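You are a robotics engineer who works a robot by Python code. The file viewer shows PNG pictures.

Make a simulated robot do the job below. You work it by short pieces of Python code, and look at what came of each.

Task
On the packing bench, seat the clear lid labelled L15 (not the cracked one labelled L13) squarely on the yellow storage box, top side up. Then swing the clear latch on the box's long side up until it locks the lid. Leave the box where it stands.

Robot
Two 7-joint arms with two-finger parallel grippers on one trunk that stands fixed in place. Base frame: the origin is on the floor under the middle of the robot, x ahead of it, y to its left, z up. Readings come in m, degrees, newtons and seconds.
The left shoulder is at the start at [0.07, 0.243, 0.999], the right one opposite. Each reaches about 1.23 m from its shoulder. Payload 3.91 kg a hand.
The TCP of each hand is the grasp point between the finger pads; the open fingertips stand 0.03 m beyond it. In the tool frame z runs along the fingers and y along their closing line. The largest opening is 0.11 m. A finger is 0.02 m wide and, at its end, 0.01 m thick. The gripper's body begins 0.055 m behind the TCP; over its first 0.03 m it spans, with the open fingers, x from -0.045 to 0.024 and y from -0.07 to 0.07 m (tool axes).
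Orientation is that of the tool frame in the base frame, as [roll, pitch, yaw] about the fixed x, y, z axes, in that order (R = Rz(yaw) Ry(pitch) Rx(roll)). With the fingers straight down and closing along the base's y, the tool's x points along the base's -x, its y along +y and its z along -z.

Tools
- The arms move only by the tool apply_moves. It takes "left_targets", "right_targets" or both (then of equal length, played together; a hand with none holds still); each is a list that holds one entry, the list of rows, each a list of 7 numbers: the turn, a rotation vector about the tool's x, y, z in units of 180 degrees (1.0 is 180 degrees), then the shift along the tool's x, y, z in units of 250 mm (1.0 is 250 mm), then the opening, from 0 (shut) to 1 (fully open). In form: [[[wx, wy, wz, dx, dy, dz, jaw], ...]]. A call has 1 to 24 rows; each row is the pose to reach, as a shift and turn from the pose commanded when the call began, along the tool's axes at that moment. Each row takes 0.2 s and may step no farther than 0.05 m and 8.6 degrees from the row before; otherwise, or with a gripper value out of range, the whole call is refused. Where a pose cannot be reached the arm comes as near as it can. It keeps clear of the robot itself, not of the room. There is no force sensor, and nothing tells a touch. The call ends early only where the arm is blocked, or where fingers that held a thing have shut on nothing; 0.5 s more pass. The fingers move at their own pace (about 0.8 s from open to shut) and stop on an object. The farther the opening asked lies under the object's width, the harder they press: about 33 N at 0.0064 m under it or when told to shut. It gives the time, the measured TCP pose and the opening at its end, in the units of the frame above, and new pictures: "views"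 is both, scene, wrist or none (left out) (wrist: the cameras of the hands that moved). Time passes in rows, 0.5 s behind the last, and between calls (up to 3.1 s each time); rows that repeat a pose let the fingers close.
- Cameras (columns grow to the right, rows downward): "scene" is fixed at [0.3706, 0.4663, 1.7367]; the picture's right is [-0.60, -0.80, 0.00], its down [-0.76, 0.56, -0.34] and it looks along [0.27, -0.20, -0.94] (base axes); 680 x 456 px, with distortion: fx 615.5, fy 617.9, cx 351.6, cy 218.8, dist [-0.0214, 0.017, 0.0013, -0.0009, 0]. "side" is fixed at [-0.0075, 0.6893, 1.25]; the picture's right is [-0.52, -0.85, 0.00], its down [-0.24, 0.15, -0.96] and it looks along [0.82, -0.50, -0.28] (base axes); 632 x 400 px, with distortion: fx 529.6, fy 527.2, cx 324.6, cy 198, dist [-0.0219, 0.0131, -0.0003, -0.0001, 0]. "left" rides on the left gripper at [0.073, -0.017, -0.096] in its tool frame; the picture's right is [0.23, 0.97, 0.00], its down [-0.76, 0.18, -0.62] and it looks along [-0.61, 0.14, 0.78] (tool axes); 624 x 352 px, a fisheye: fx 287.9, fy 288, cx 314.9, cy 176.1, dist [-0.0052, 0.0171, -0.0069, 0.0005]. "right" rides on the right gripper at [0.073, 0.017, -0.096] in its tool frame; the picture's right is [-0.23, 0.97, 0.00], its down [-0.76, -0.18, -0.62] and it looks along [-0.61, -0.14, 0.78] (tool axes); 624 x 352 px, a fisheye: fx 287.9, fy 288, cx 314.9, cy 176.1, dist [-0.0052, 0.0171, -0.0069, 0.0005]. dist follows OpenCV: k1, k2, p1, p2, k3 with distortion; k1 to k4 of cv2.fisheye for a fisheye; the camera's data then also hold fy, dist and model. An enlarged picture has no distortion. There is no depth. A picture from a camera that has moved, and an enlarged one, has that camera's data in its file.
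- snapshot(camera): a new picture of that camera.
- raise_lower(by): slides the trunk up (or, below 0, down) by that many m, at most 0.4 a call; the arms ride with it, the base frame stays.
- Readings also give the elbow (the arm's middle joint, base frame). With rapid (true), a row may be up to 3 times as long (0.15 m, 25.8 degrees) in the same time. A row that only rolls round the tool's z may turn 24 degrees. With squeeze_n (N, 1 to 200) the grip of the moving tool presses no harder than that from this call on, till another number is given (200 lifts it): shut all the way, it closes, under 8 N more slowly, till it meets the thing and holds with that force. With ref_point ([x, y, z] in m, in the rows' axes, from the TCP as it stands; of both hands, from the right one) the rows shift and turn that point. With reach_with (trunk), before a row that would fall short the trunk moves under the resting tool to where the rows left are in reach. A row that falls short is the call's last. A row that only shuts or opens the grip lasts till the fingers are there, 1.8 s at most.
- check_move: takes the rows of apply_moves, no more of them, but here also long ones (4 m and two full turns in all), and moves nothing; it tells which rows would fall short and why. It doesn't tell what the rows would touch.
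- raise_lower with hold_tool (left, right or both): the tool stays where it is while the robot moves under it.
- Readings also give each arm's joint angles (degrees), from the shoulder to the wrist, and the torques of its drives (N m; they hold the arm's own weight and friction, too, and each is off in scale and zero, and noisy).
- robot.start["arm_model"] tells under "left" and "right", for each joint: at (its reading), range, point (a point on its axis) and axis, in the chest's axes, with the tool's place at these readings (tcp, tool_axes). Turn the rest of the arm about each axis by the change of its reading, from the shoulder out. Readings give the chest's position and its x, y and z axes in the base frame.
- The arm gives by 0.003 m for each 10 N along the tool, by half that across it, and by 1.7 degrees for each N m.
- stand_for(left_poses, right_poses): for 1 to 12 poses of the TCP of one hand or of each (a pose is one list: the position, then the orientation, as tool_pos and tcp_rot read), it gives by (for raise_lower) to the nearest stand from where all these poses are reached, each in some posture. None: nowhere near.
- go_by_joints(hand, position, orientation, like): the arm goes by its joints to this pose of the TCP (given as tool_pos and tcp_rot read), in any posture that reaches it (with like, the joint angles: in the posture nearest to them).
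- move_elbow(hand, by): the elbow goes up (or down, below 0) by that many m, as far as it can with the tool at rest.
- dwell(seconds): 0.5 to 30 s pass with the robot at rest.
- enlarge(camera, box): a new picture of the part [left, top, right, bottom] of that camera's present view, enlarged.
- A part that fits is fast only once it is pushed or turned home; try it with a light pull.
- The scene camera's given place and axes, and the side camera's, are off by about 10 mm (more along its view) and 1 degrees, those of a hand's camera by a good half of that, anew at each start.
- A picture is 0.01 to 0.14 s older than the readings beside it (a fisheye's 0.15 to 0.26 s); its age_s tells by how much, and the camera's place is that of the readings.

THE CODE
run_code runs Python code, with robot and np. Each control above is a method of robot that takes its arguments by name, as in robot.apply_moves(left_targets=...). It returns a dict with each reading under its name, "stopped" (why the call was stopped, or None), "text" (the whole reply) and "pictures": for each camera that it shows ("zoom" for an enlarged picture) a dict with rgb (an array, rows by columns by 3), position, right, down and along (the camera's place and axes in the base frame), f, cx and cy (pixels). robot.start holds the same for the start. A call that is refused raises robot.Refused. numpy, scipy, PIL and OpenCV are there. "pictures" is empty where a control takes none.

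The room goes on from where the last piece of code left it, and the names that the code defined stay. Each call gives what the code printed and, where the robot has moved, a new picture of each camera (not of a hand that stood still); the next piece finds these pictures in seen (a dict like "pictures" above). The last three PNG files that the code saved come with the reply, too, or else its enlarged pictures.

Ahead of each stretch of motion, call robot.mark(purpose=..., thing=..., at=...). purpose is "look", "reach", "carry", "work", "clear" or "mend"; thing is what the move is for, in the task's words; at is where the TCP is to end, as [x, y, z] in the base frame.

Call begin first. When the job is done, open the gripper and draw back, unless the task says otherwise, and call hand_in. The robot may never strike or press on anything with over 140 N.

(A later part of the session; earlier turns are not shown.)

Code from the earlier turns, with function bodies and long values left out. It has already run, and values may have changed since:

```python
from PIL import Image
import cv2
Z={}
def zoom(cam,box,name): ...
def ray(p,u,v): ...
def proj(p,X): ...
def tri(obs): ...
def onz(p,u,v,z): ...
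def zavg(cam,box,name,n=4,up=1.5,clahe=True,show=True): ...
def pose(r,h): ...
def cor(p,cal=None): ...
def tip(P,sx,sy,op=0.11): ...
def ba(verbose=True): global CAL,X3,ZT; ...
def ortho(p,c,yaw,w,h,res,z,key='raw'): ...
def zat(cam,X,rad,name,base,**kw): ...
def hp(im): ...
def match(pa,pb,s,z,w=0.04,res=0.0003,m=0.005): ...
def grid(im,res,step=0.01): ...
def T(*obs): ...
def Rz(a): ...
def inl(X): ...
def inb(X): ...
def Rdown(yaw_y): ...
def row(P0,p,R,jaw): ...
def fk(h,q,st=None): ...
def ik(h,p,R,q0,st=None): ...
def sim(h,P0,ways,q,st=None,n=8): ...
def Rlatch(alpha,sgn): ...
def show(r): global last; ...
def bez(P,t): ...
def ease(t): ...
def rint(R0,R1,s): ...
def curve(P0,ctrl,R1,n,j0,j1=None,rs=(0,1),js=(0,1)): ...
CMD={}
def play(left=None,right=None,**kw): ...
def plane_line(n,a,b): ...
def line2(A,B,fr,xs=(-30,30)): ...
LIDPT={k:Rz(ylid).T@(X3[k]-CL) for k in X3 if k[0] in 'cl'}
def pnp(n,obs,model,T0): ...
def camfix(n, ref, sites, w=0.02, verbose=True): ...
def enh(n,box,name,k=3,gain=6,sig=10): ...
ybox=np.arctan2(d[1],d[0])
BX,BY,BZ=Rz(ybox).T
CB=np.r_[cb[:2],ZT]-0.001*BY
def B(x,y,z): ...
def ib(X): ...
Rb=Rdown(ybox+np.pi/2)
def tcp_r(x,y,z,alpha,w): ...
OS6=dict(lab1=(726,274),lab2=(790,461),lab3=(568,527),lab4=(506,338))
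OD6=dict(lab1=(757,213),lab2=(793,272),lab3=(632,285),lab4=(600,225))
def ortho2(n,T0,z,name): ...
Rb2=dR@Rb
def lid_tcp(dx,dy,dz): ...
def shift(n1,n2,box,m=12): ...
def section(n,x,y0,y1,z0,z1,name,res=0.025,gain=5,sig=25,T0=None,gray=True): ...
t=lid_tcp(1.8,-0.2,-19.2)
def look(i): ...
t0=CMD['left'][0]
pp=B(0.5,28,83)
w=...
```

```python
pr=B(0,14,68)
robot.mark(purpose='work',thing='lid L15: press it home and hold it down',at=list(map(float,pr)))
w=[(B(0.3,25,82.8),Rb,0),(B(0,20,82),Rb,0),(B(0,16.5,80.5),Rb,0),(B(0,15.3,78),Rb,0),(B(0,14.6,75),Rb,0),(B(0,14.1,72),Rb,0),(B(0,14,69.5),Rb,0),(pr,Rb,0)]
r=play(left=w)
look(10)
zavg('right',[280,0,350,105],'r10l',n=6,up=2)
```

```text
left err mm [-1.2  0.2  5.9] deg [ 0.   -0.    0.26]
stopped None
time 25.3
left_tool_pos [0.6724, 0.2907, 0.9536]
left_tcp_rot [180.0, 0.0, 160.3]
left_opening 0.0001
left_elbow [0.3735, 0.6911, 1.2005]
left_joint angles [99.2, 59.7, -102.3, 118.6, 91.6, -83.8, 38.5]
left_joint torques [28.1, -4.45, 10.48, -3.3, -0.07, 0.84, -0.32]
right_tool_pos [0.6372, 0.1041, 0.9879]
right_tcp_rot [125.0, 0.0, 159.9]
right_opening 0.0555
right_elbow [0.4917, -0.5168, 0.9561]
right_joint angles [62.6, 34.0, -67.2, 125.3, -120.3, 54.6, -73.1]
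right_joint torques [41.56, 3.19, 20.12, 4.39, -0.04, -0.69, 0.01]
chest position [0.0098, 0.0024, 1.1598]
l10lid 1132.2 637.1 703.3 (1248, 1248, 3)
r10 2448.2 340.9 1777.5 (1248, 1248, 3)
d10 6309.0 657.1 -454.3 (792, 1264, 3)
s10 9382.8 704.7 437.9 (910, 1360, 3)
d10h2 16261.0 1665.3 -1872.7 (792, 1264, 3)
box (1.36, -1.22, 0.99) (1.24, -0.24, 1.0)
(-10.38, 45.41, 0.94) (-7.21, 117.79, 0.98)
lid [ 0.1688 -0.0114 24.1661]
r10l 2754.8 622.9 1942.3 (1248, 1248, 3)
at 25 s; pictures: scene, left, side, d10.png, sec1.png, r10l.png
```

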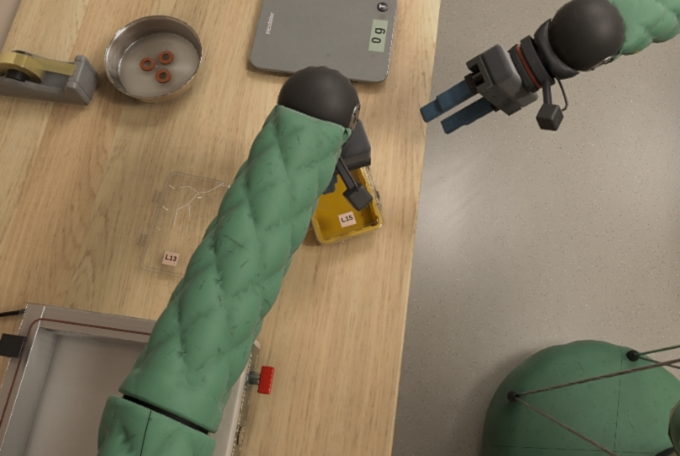

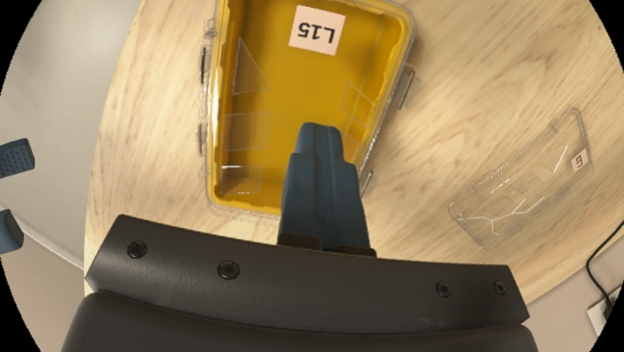

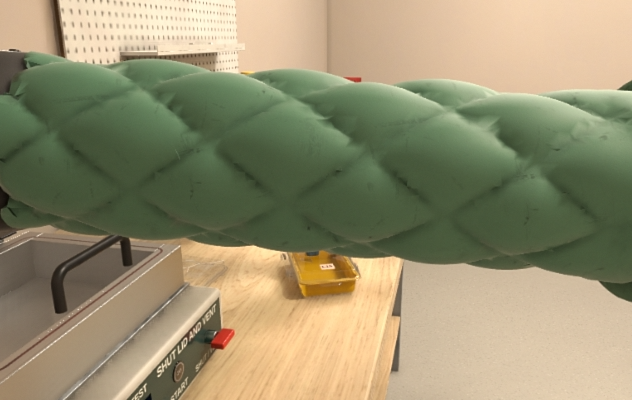

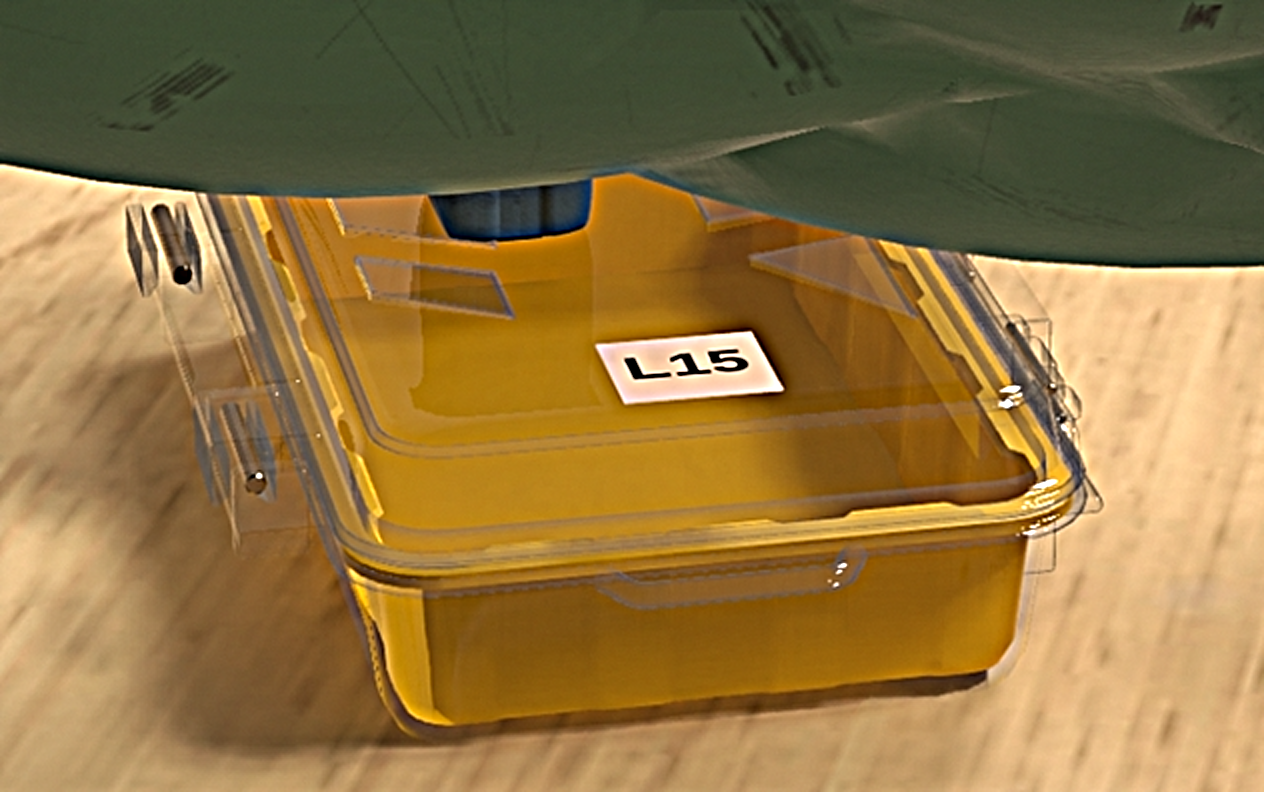

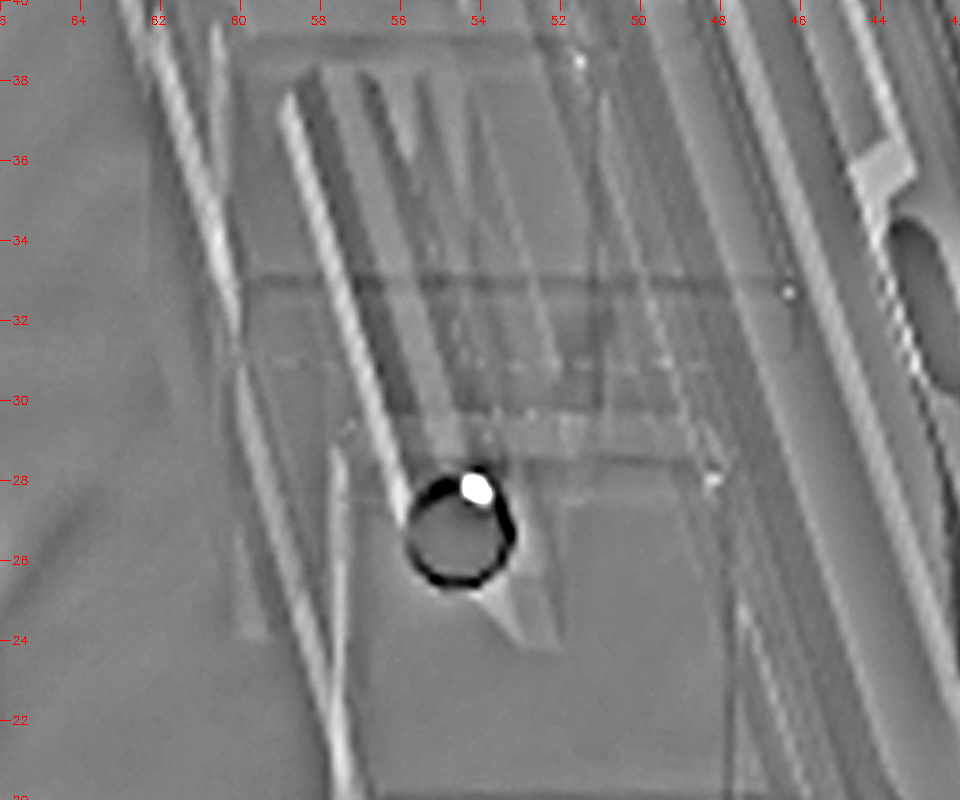

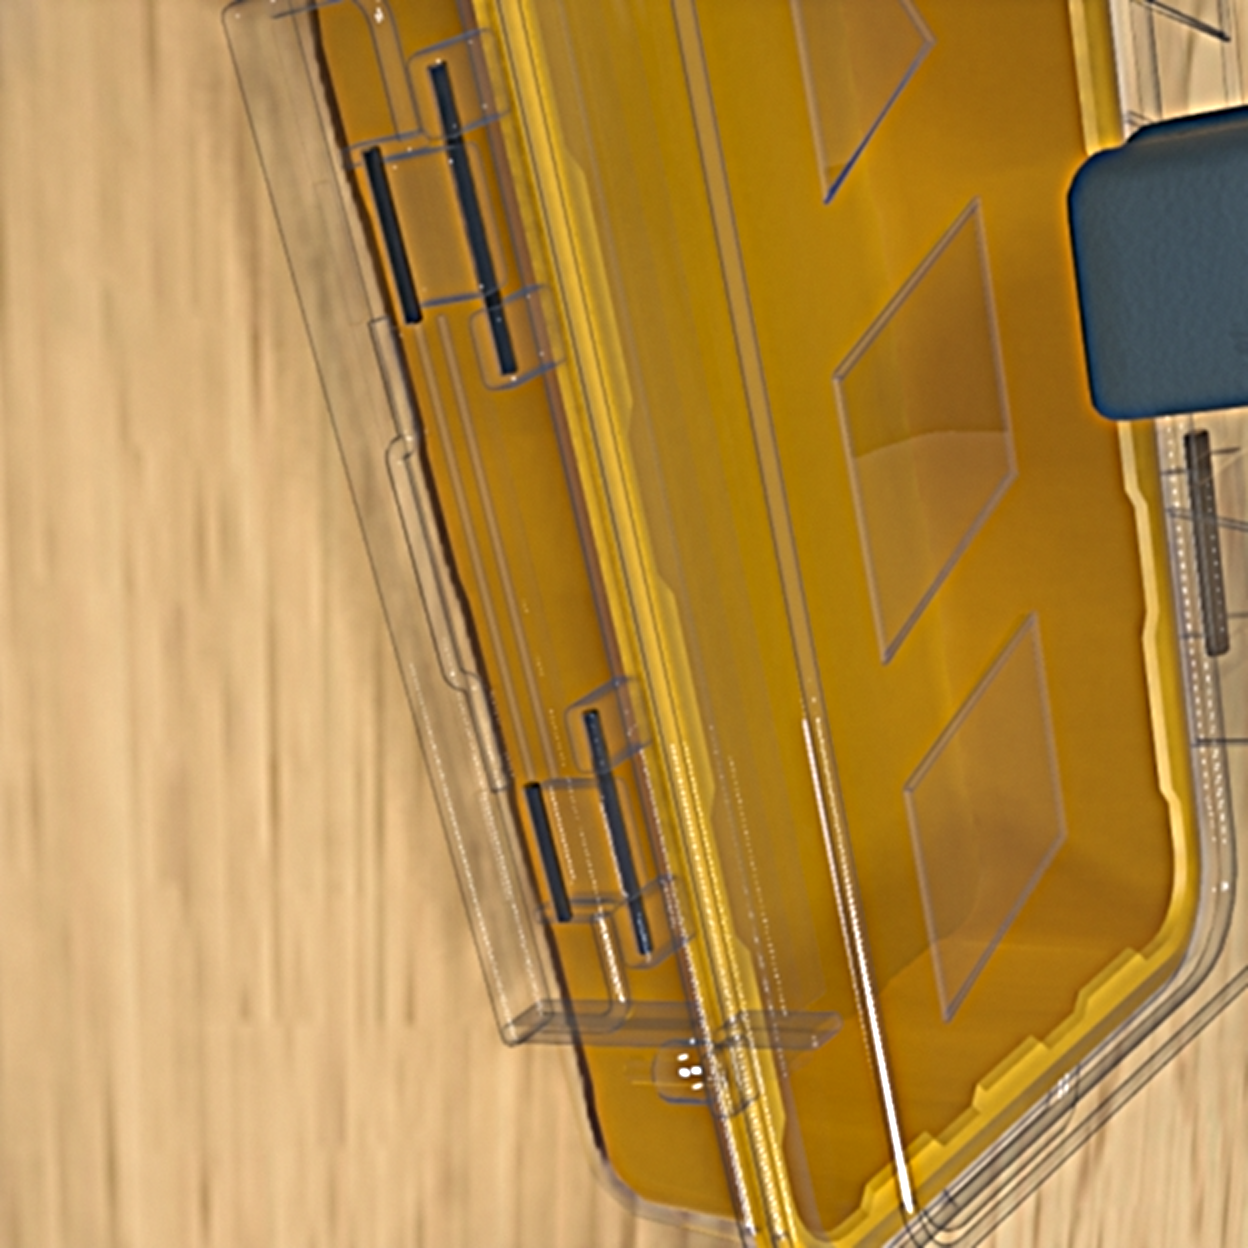

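```python
WR=0.0555
p1,Rs=tcp_r(0,-70,11.5,35,WR)
wr=curve(CMD['right'],[tcp_r(5,-110,22,35,WR)[0],p1],Rs,9,0.5)
print(robot.check_move(right_targets=[[row(CMD['right'],*x) for x in wr]+[row(CMD['right'],tcp_r(0,-53,8,35,WR)[0],Rs,0.5),row(CMD['right'],tcp_r(0,-50,38,35,WR)[0],Rs,0.5)]])['text'])
robot.mark(purpose='reach',thing='clear latch on the long side of the box',at=list(map(float,p1)))
r=play(right=wr)
def rtip(): return ib(tip(pose(last,'right'),0,-1,last['right_opening']))
print('tip',rtip())
zavg('right',[215,20,345,190],'r11',n=6,up=2)
zavg('side',[335,255,385,300],'d11',n=6,up=2)
zavg('scene',[350,145,410,215],'s11',n=6,up=2)
```

```text
every row is in reach
right err mm [-1.7  0.3  2.6] deg [-0.    0.   -0.14]
stopped None
time 27.6
left_tool_pos [0.6725, 0.2907, 0.9536]
left_tcp_rot [-179.9, -0.2, 160.1]
left_opening 0.0001
left_elbow [0.3707, 0.692, 1.2027]
left_joint angles [99.3, 59.7, -102.3, 118.5, 91.7, -84.0, 38.6]
left_joint torques [29.38, -3.0, 9.99, -3.37, -0.26, 0.83, -0.26]
right_tool_pos [0.6403, 0.2038, 0.9338]
right_tcp_rot [125.0, 0.0, 159.9]
right_opening 0.0555
right_elbow [0.5186, -0.4244, 0.9161]
right_joint angles [60.3, 23.4, -71.8, 118.1, -129.9, 54.2, -69.8]
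right_joint torques [44.04, -0.32, 20.34, 5.96, -0.1, -0.71, 0.05]
chest position [0.0089, 0.0019, 1.1585]
tip [ -1.7 -70.2  14.1]
r11 1830.6 887.5 1155.7 (1248, 1248, 3)
d11 9249.4 13.5 -1000.5 (792, 1264, 3)
s11 8032.4 309.1 960.9 (910, 1360, 3)
at 28 s; pictures: scene, right, side, r11.png, d11.png, s11.png
```

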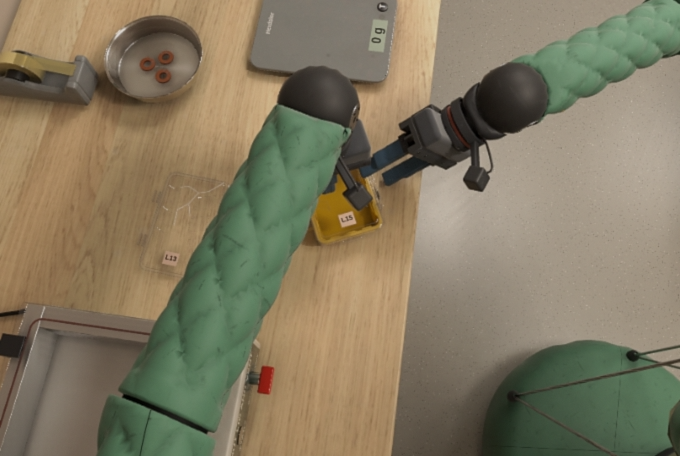

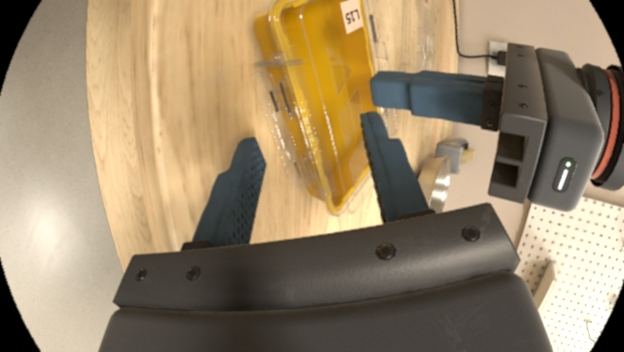

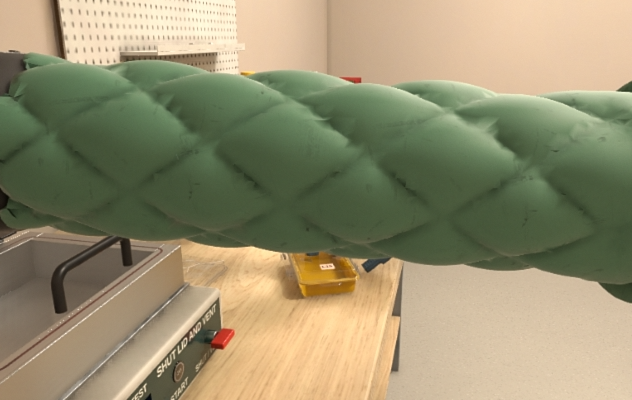

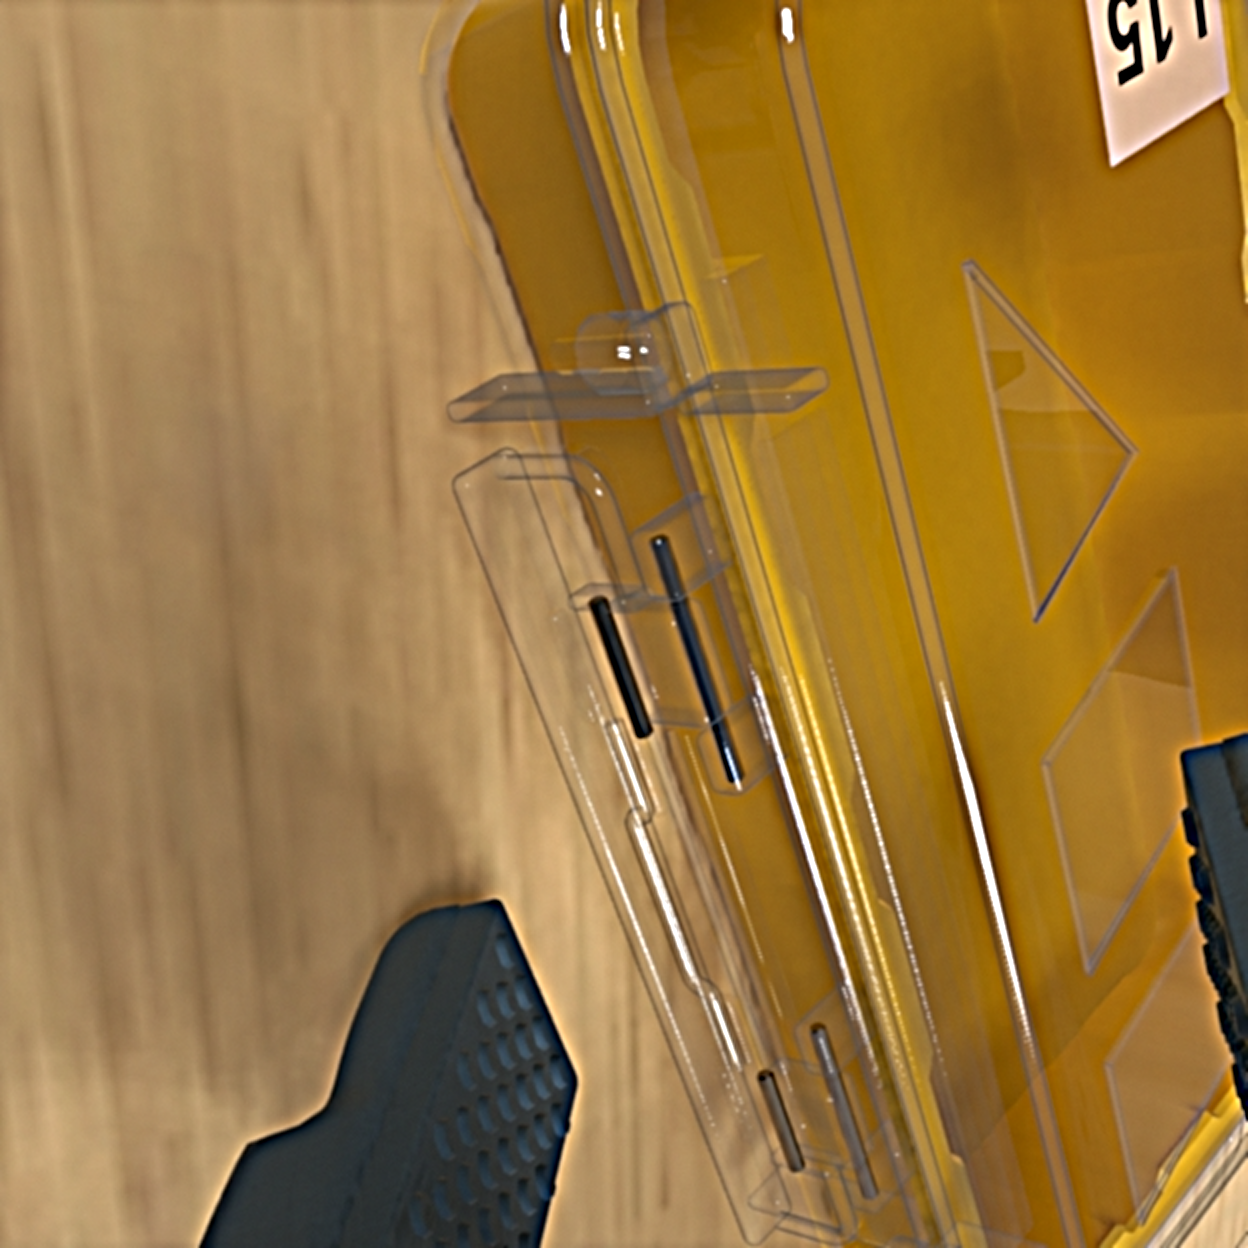

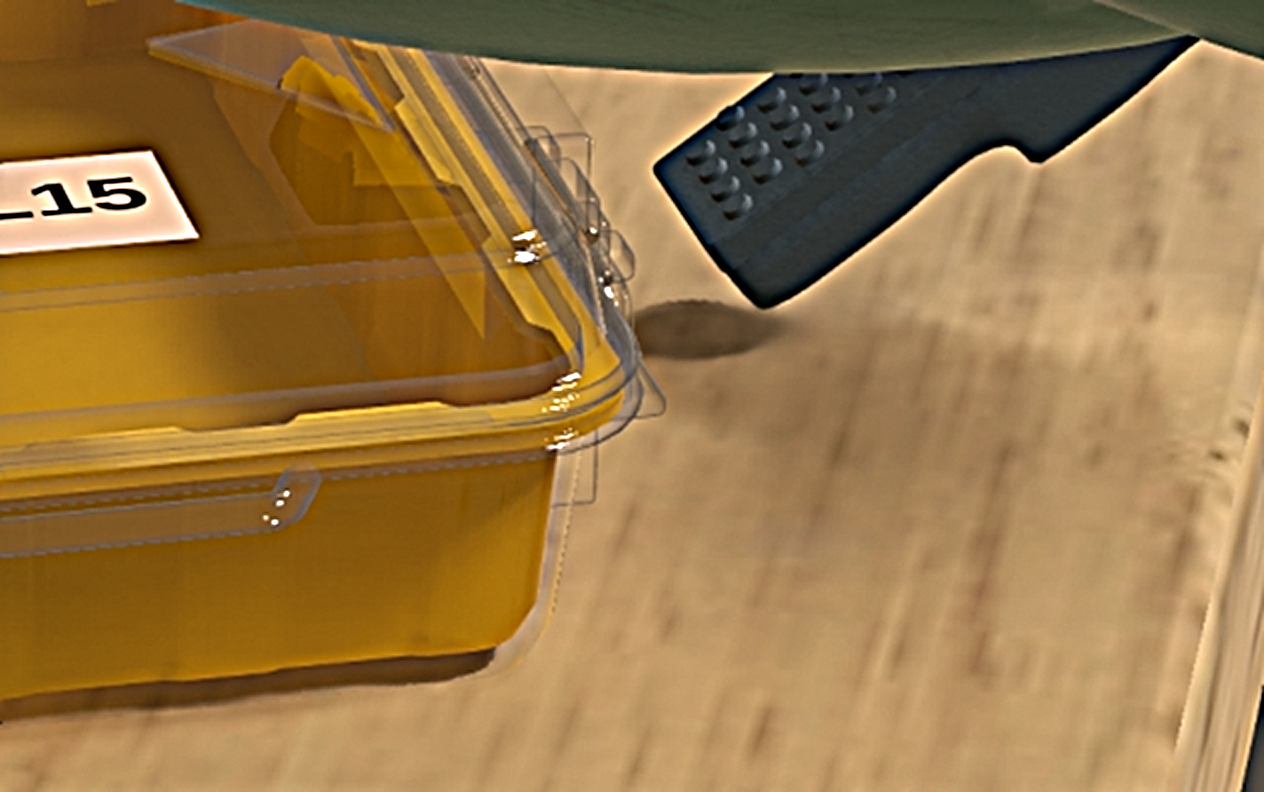

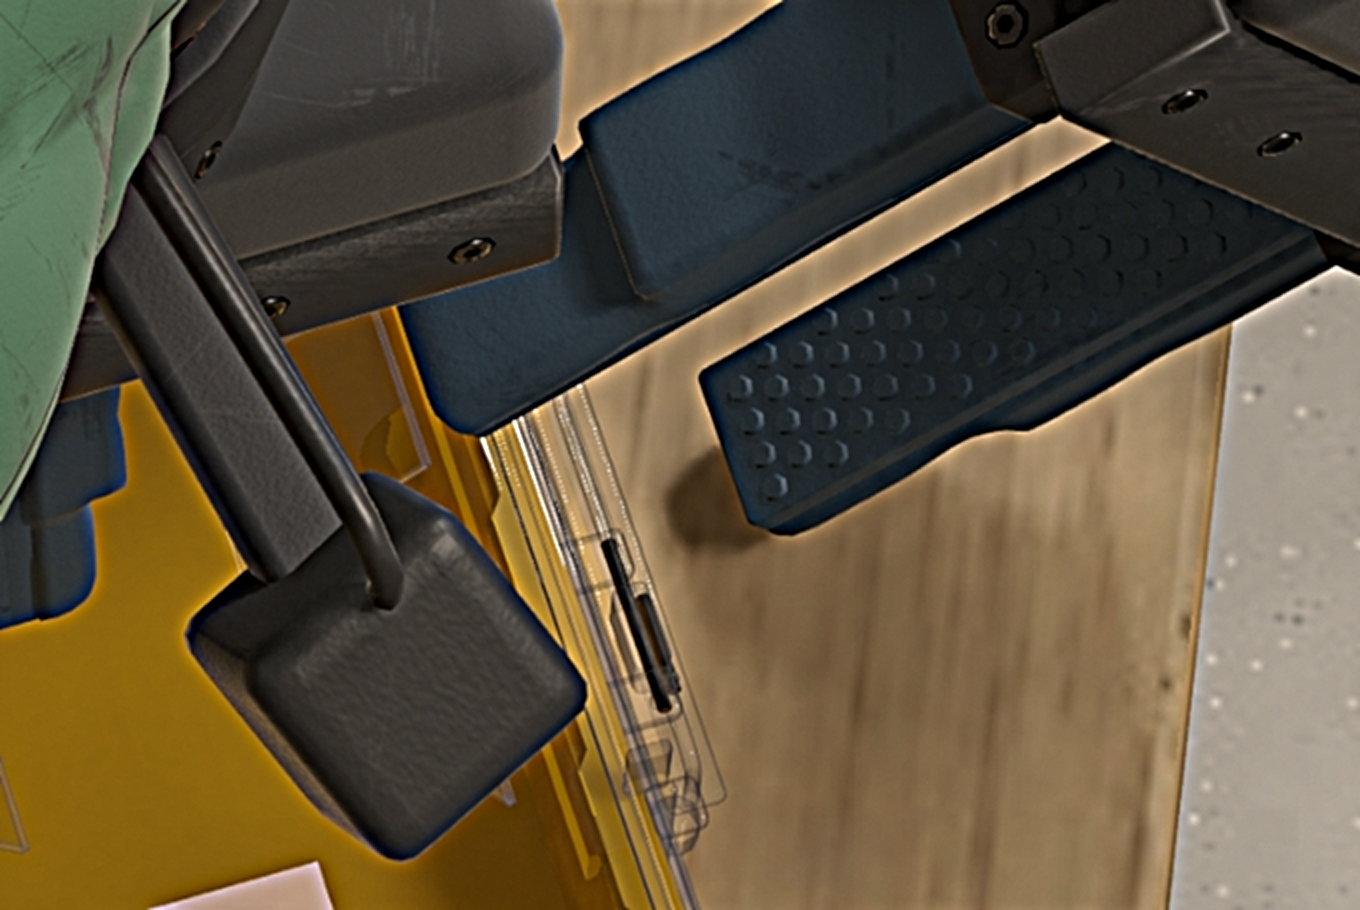

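```python
for k,o in {'tip near':[('r11',500,900),('d11',712,247),('s11',749,522)],'tip far':[('r11',578,1082),('d11',653,168),('s11',698,375)],
 'latch outer':[('r11',453,483),('d11',665,410),('s11',724,799)],'pB2':[('r11',658,538),('s11',664,710)],'qB2':[('r11',598,599),('s11',675,690)],'finger low':[('r11',405,922),('d11',765,308)]}.items():
    X,e=T(*o);print(k,ib(X),e)
def onx(n,u,v,x):
    o,d=ray(cor(Z[n]),u,v);return ib(o+d*((BX@CB+x/1000)-BX@o)/(BX@d))
for uv in [(453,483),(510,450),(590,460)]: print(onx('r11',*uv,-40.5))
print(onx('d11',712,247,-11.7),onx('d11',765,308,-10.7))
zavg('right',[250,55,310,125],'r11b',n=8,up=2)
section('r11b',-40.3,-36,-68,2,44,'sec2',res=0.039,gain=3,sig=20);
zavg('side',[350,262,368,288],'d11b',n=12,up=2,show=False)
section('d11b',-40.3,-36,-68,2,44,'sec3',res=0.039,gain=3,sig=20);
```

```text
tip near [-11.5 -71.   13. ] [0.7, 0.4, 0.8]
tip far [  7.4 -70.9  12.7] [0.6, 0.3, 0.7]
latch outer [-41.2 -58.3  11.2] [0.3, 0.0, 0.4]
pB2 [-34.4 -52.9  25.3] [0.5, 0.5]
qB2 [-30.6 -55.7  19.6] [0.6, 0.6]
finger low [-12.6 -76.1   6.7] [0.3, 0.3]
[-40.5 -55.9   8. ]
[-40.5 -49.5   8.2]
[-40.5 -51.8  19.4]
[-11.7 -71.3  12.8] [-10.7 -76.9   5.5]
r11b 4512.6 1214.9 2056.7 (1248, 1248, 3)
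d11b 16002.6 -408.1 -1942.3 (792, 1264, 3)
at 28 s; pictures: r11b.png, sec2.png, sec3.png
```

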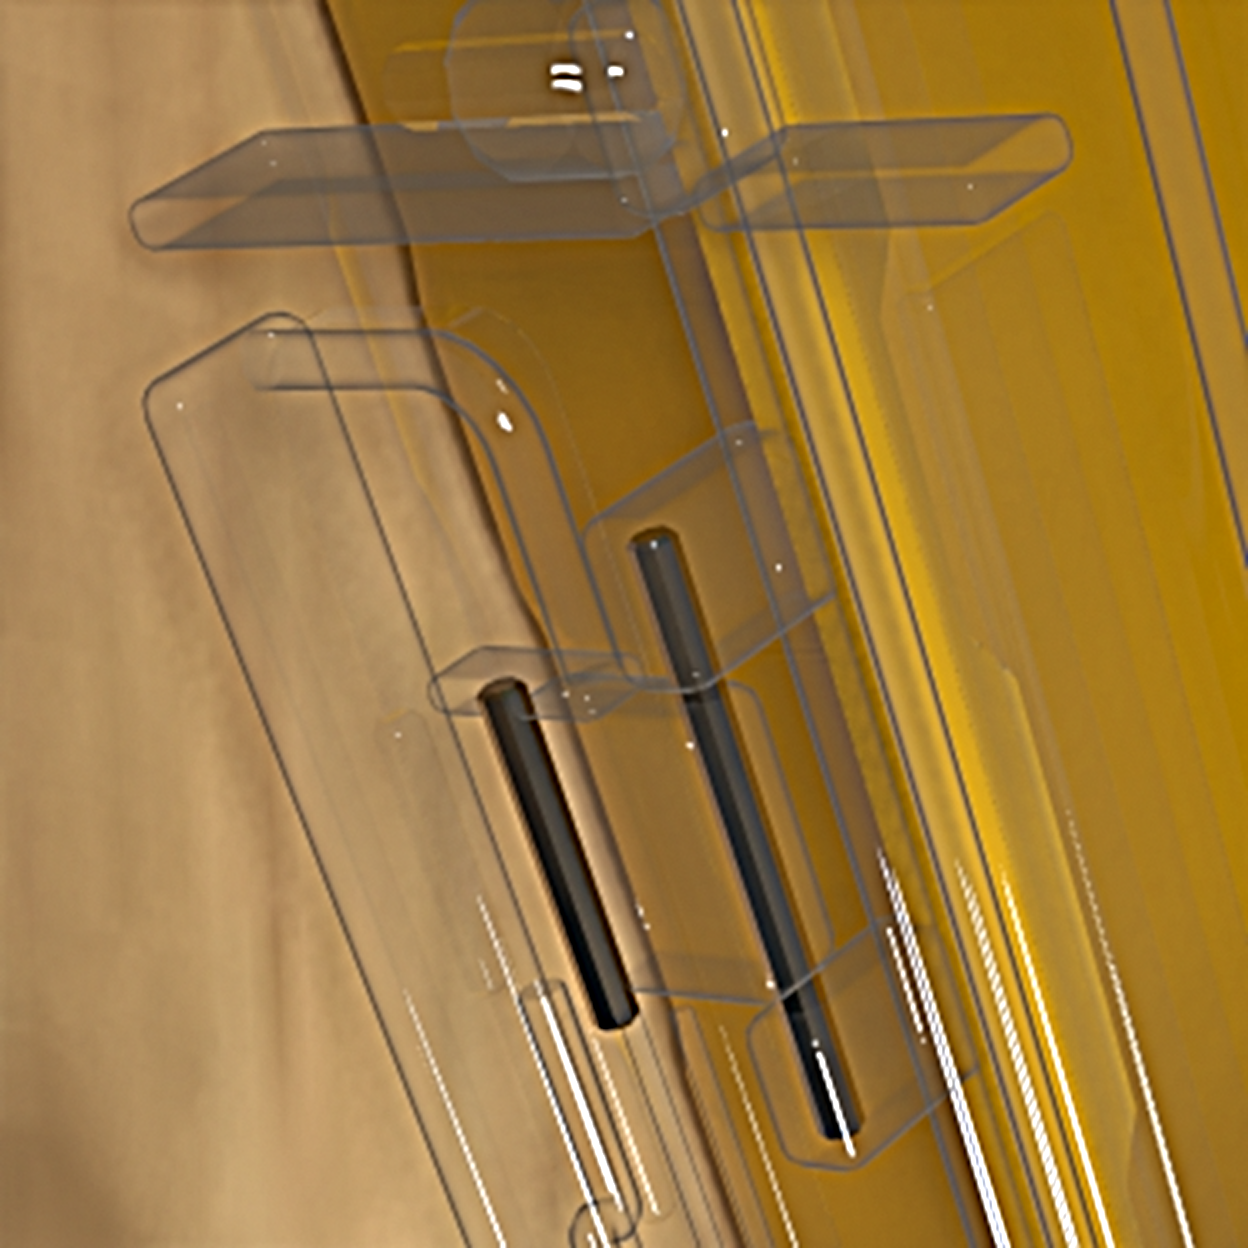

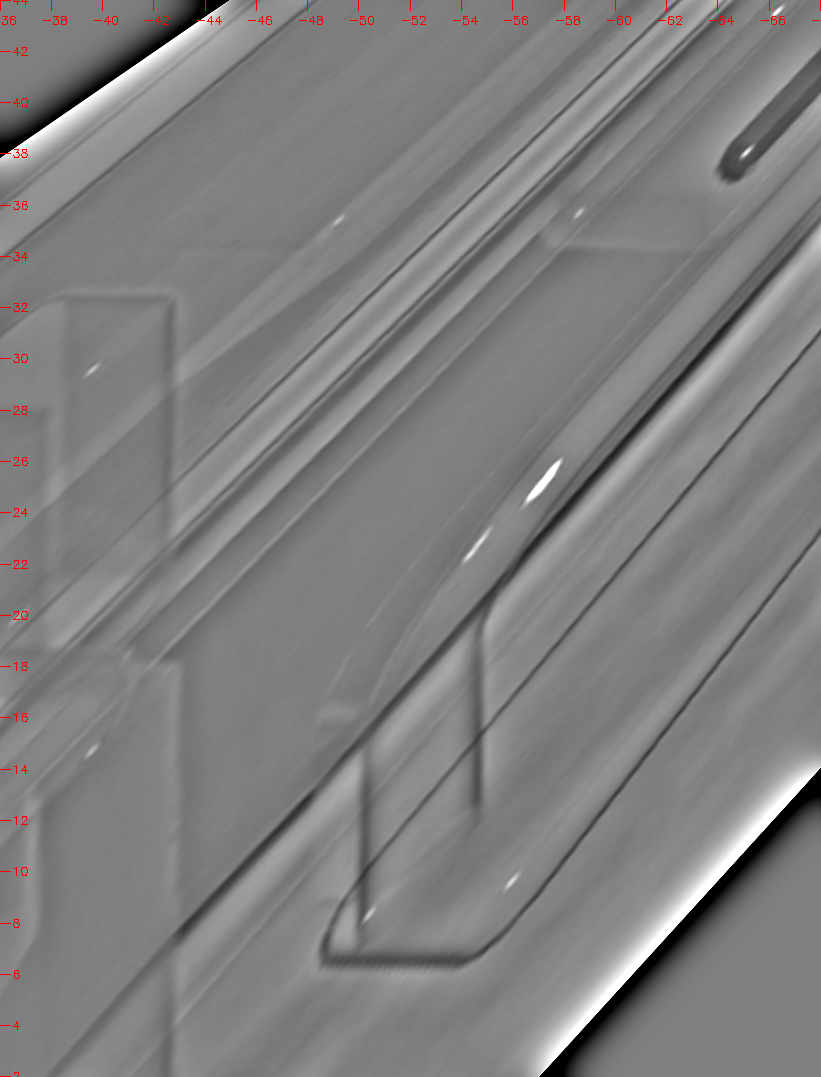

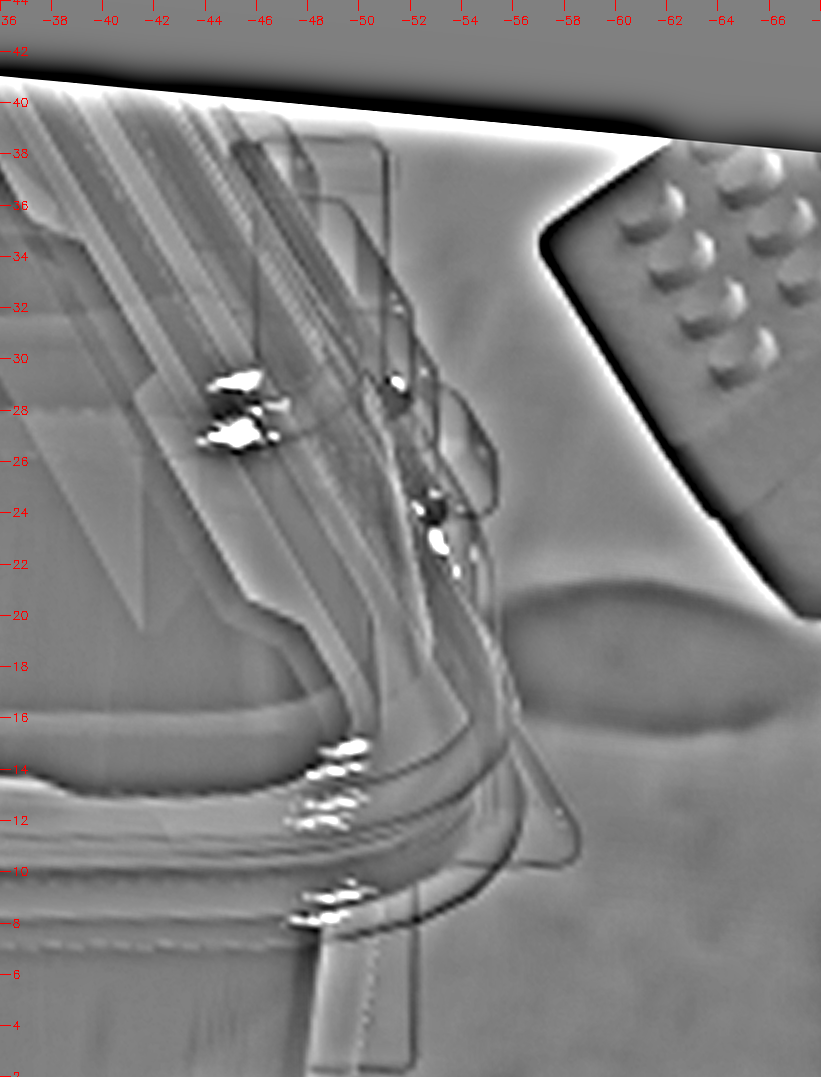

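```python
OFF=np.array([-1.9,-1.1,1.4])
def rt(y,z,alpha=35,x=0,j=0.5):
    p,R=tcp_r(*(np.array([x,y,z])-OFF),alpha,WR);return p,R,j
w=[rt(-69,11.5,x=-1.2),rt(-65.5,9.8,x=-0.5),rt(-61.5,9.0),rt(-58.5,8.8),rt(-56.8,8.8)]
robot.mark(purpose='reach',thing='clear latch on the long side of the box',at=list(map(float,w[-1][0])))
r=play(right=w);print('tip',rtip())
def lookr(i):
    zavg('right',[225,70,335,190],f'r{i}',n=4,up=1.6)
    zavg('side',[338,252,378,288],f'd{i}',n=6,up=2)
    zavg('scene',[360,160,405,210],f's{i}',n=6,up=1.5)
lookr(12)
```

```text
right err mm [-1.6 -2.   2.5] deg [-0.16 -0.15 -0.14]
stopped None
time 28.8
left_tool_pos [0.6726, 0.2907, 0.9536]
left_tcp_rot [-179.9, -0.2, 160.1]
left_opening 0.0001
left_elbow [0.3707, 0.692, 1.2027]
left_joint angles [99.3, 59.6, -102.3, 118.5, 91.7, -84.0, 38.6]
left_joint torques [29.32, -3.37, 9.43, -3.7, -0.26, 0.92, -0.36]
right_tool_pos [0.647, 0.2142, 0.9296]
right_tcp_rot [125.1, 0.2, 159.9]
right_opening 0.0557
right_elbow [0.5234, -0.4127, 0.9156]
right_joint angles [60.5, 22.0, -72.1, 116.4, -130.1, 54.0, -70.1]
right_joint torques [45.54, -2.04, 21.23, 6.15, -0.28, -1.06, -0.01]
chest position [0.0089, 0.0019, 1.1586]
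tip [  1.2 -58.3   9.9]
r12 2216.96 793.9000000000001 887.5 (998, 998, 3)
d12 11561.6 -97.5 -1183.5 (792, 1264, 3)
s12 8430.150000000001 86.5 803.6500000000001 (682, 1020, 3)
at 29 s; pictures: scene, right, side, r12.png, d12.png, s12.png
```

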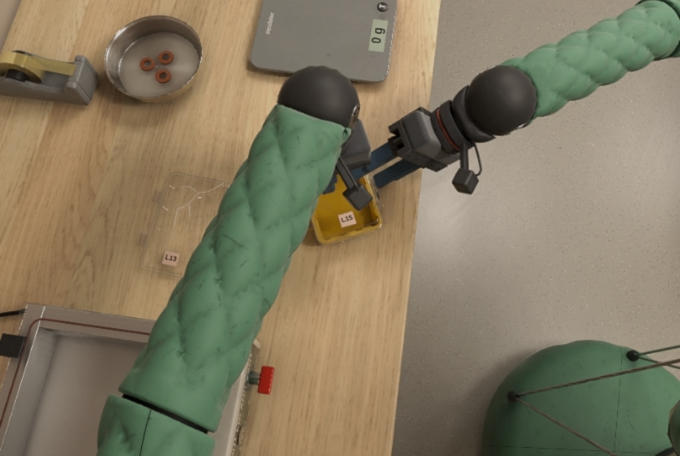

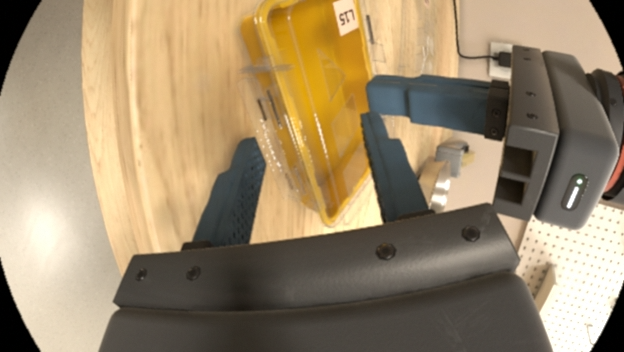

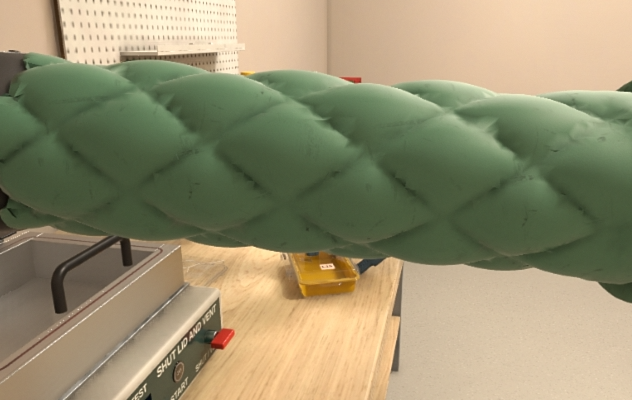

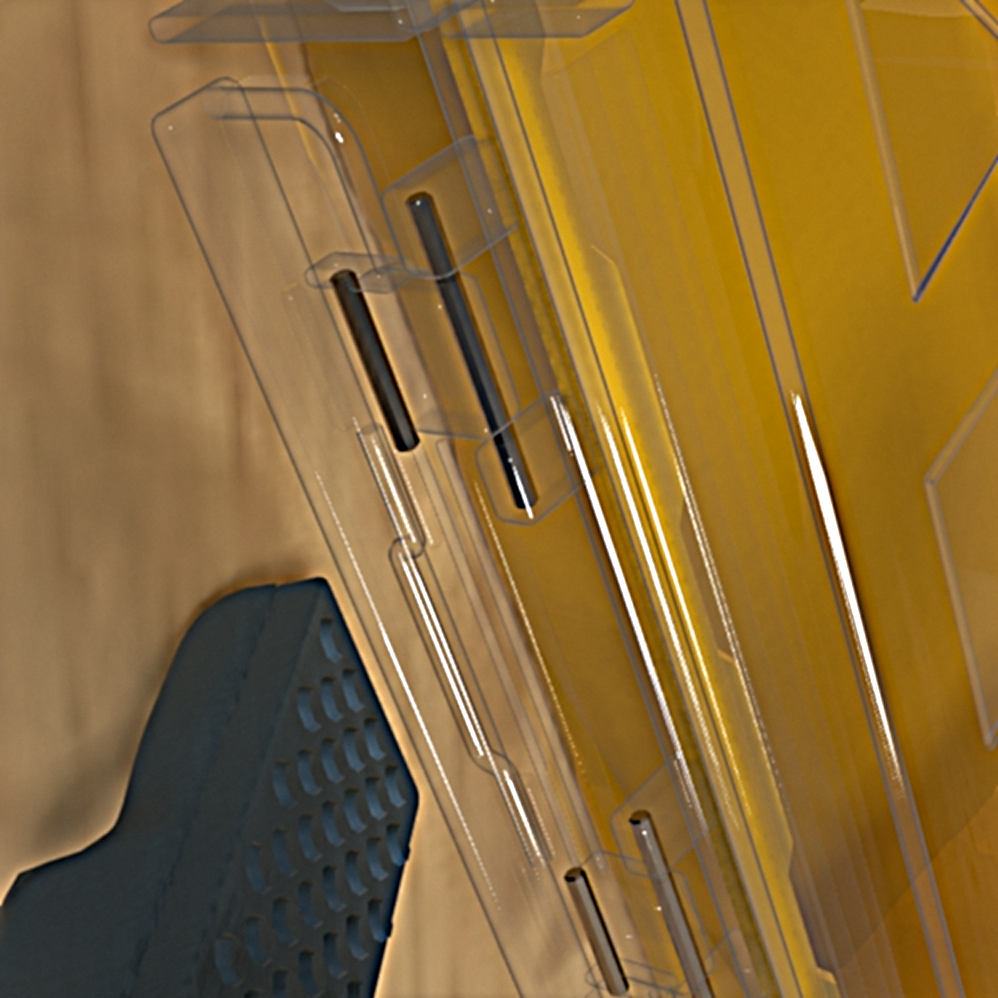

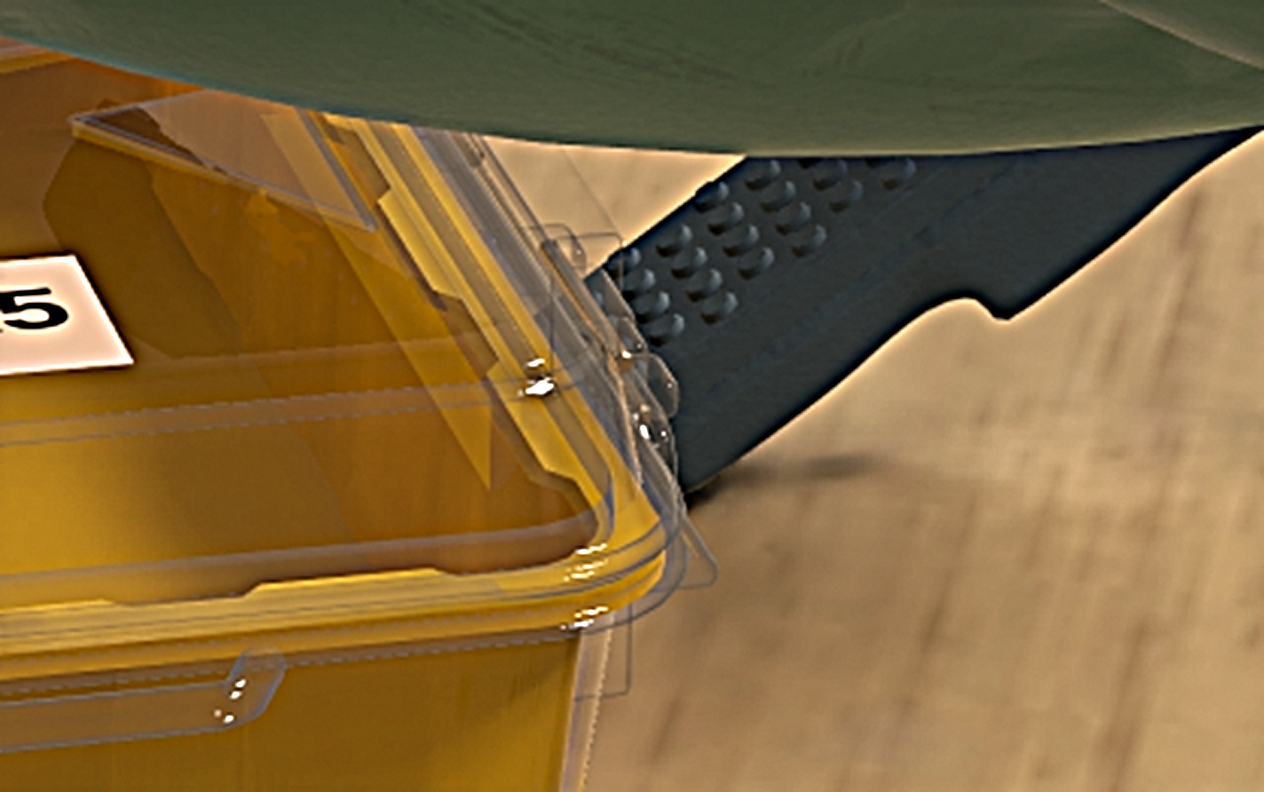

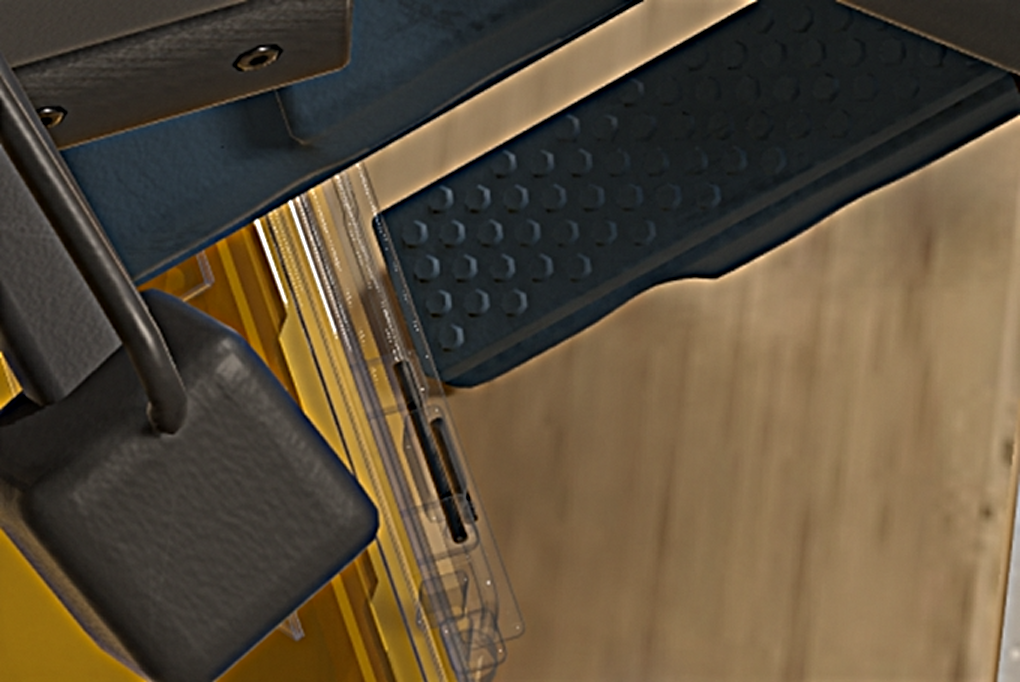

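```python
for k,o in {'tip near':[('r12',324,577),('s12',424,376)],'tip far':[('r12',419,797),('s12',371,220)],'latch outer':[('r12',151,124),('d12',718,578),('s12',524,631)],'step':[('d12',1005,320),('s12',717,278)],'step11':[('d11',1039,163),('s11',1028,430)]}.items():
    X,e=T(*o);print(k,ib(X),e)
print(onx('d12',1005,320,-9),onx('d11',1039,163,-11.8))
print(ib(onz(cor(Z['s12']),371,220,ZT+0.0088)),ib(onz(cor(Z['s11']),698,375,ZT+0.0129)))
def force(h,r1,r0,pt):
    q=np.array(r1[h+'_joint angles'],float);p,R,_=fk(h,q,r1);x=p+R@pt;J=[]
    for i in range(7):
        qq=q.copy();qq[i]+=0.01;p2,R2,_=fk(h,qq,r1);J.append((p2+R2@pt-x)/np.radians(0.01))
    J=np.array(J);W=1/np.array([.7,.7,.6,.5,.1,.1,.08]);dt=np.array(r1[h+'_joint torques'])-np.array(r0)
    Fv=np.linalg.lstsq(J*W[:,None],dt*W,rcond=None)[0];print((J@Rz(ybox)).round(2));return (Rz(ybox).T@Fv).round(1)
print('force by finger',force('right',last,[44.04, -0.32, 20.34, 5.96, -0.1, -0.71, 0.05],np.array([0,-0.028,0.03])))
zavg('right',[232,125,282,175],'r12b',n=6,up=1.6)
zavg('left',[165,70,235,150],'l12',n=6,up=1.6)
```

```text
tip near [ -9.7 -57.6  10.1] [0.4, 0.4]
tip far [  9.1 -57.6  10.1] [0.6, 0.6]
latch outer [-41.3 -58.2  11.9] [0.6, 0.6, 0.5]
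step [ -9.4 -90.1  14.5] [0.2, 0.2]
step11 [ -11.3 -103.4   18.1] [0.1, 0.1]
[ -9.  -90.   14.3] [ -11.8 -103.1   18.3]
[ 10.2 -58.1   8.8] [  8.1 -71.2  12.9]
[[ 0.25  0.09  0.57]
 [ 0.59 -0.45 -0.23]
 [ 0.31  0.06  0.59]
 [-0.56 -0.08  0.27]
 [-0.18 -0.04 -0.05]
 [ 0.08 -0.14 -0.15]
 [-0.03  0.   -0.  ]]
force by finger [0.2 1.5 1.4]
r12b 3724.4800000000005 1270.54 850.38 (998, 998, 3)
l12 2983.5200000000004 1828.3000000000002 1277.1000000000001 (998, 998, 3)
at 29 s; pictures: r12b.png, l12.png
```

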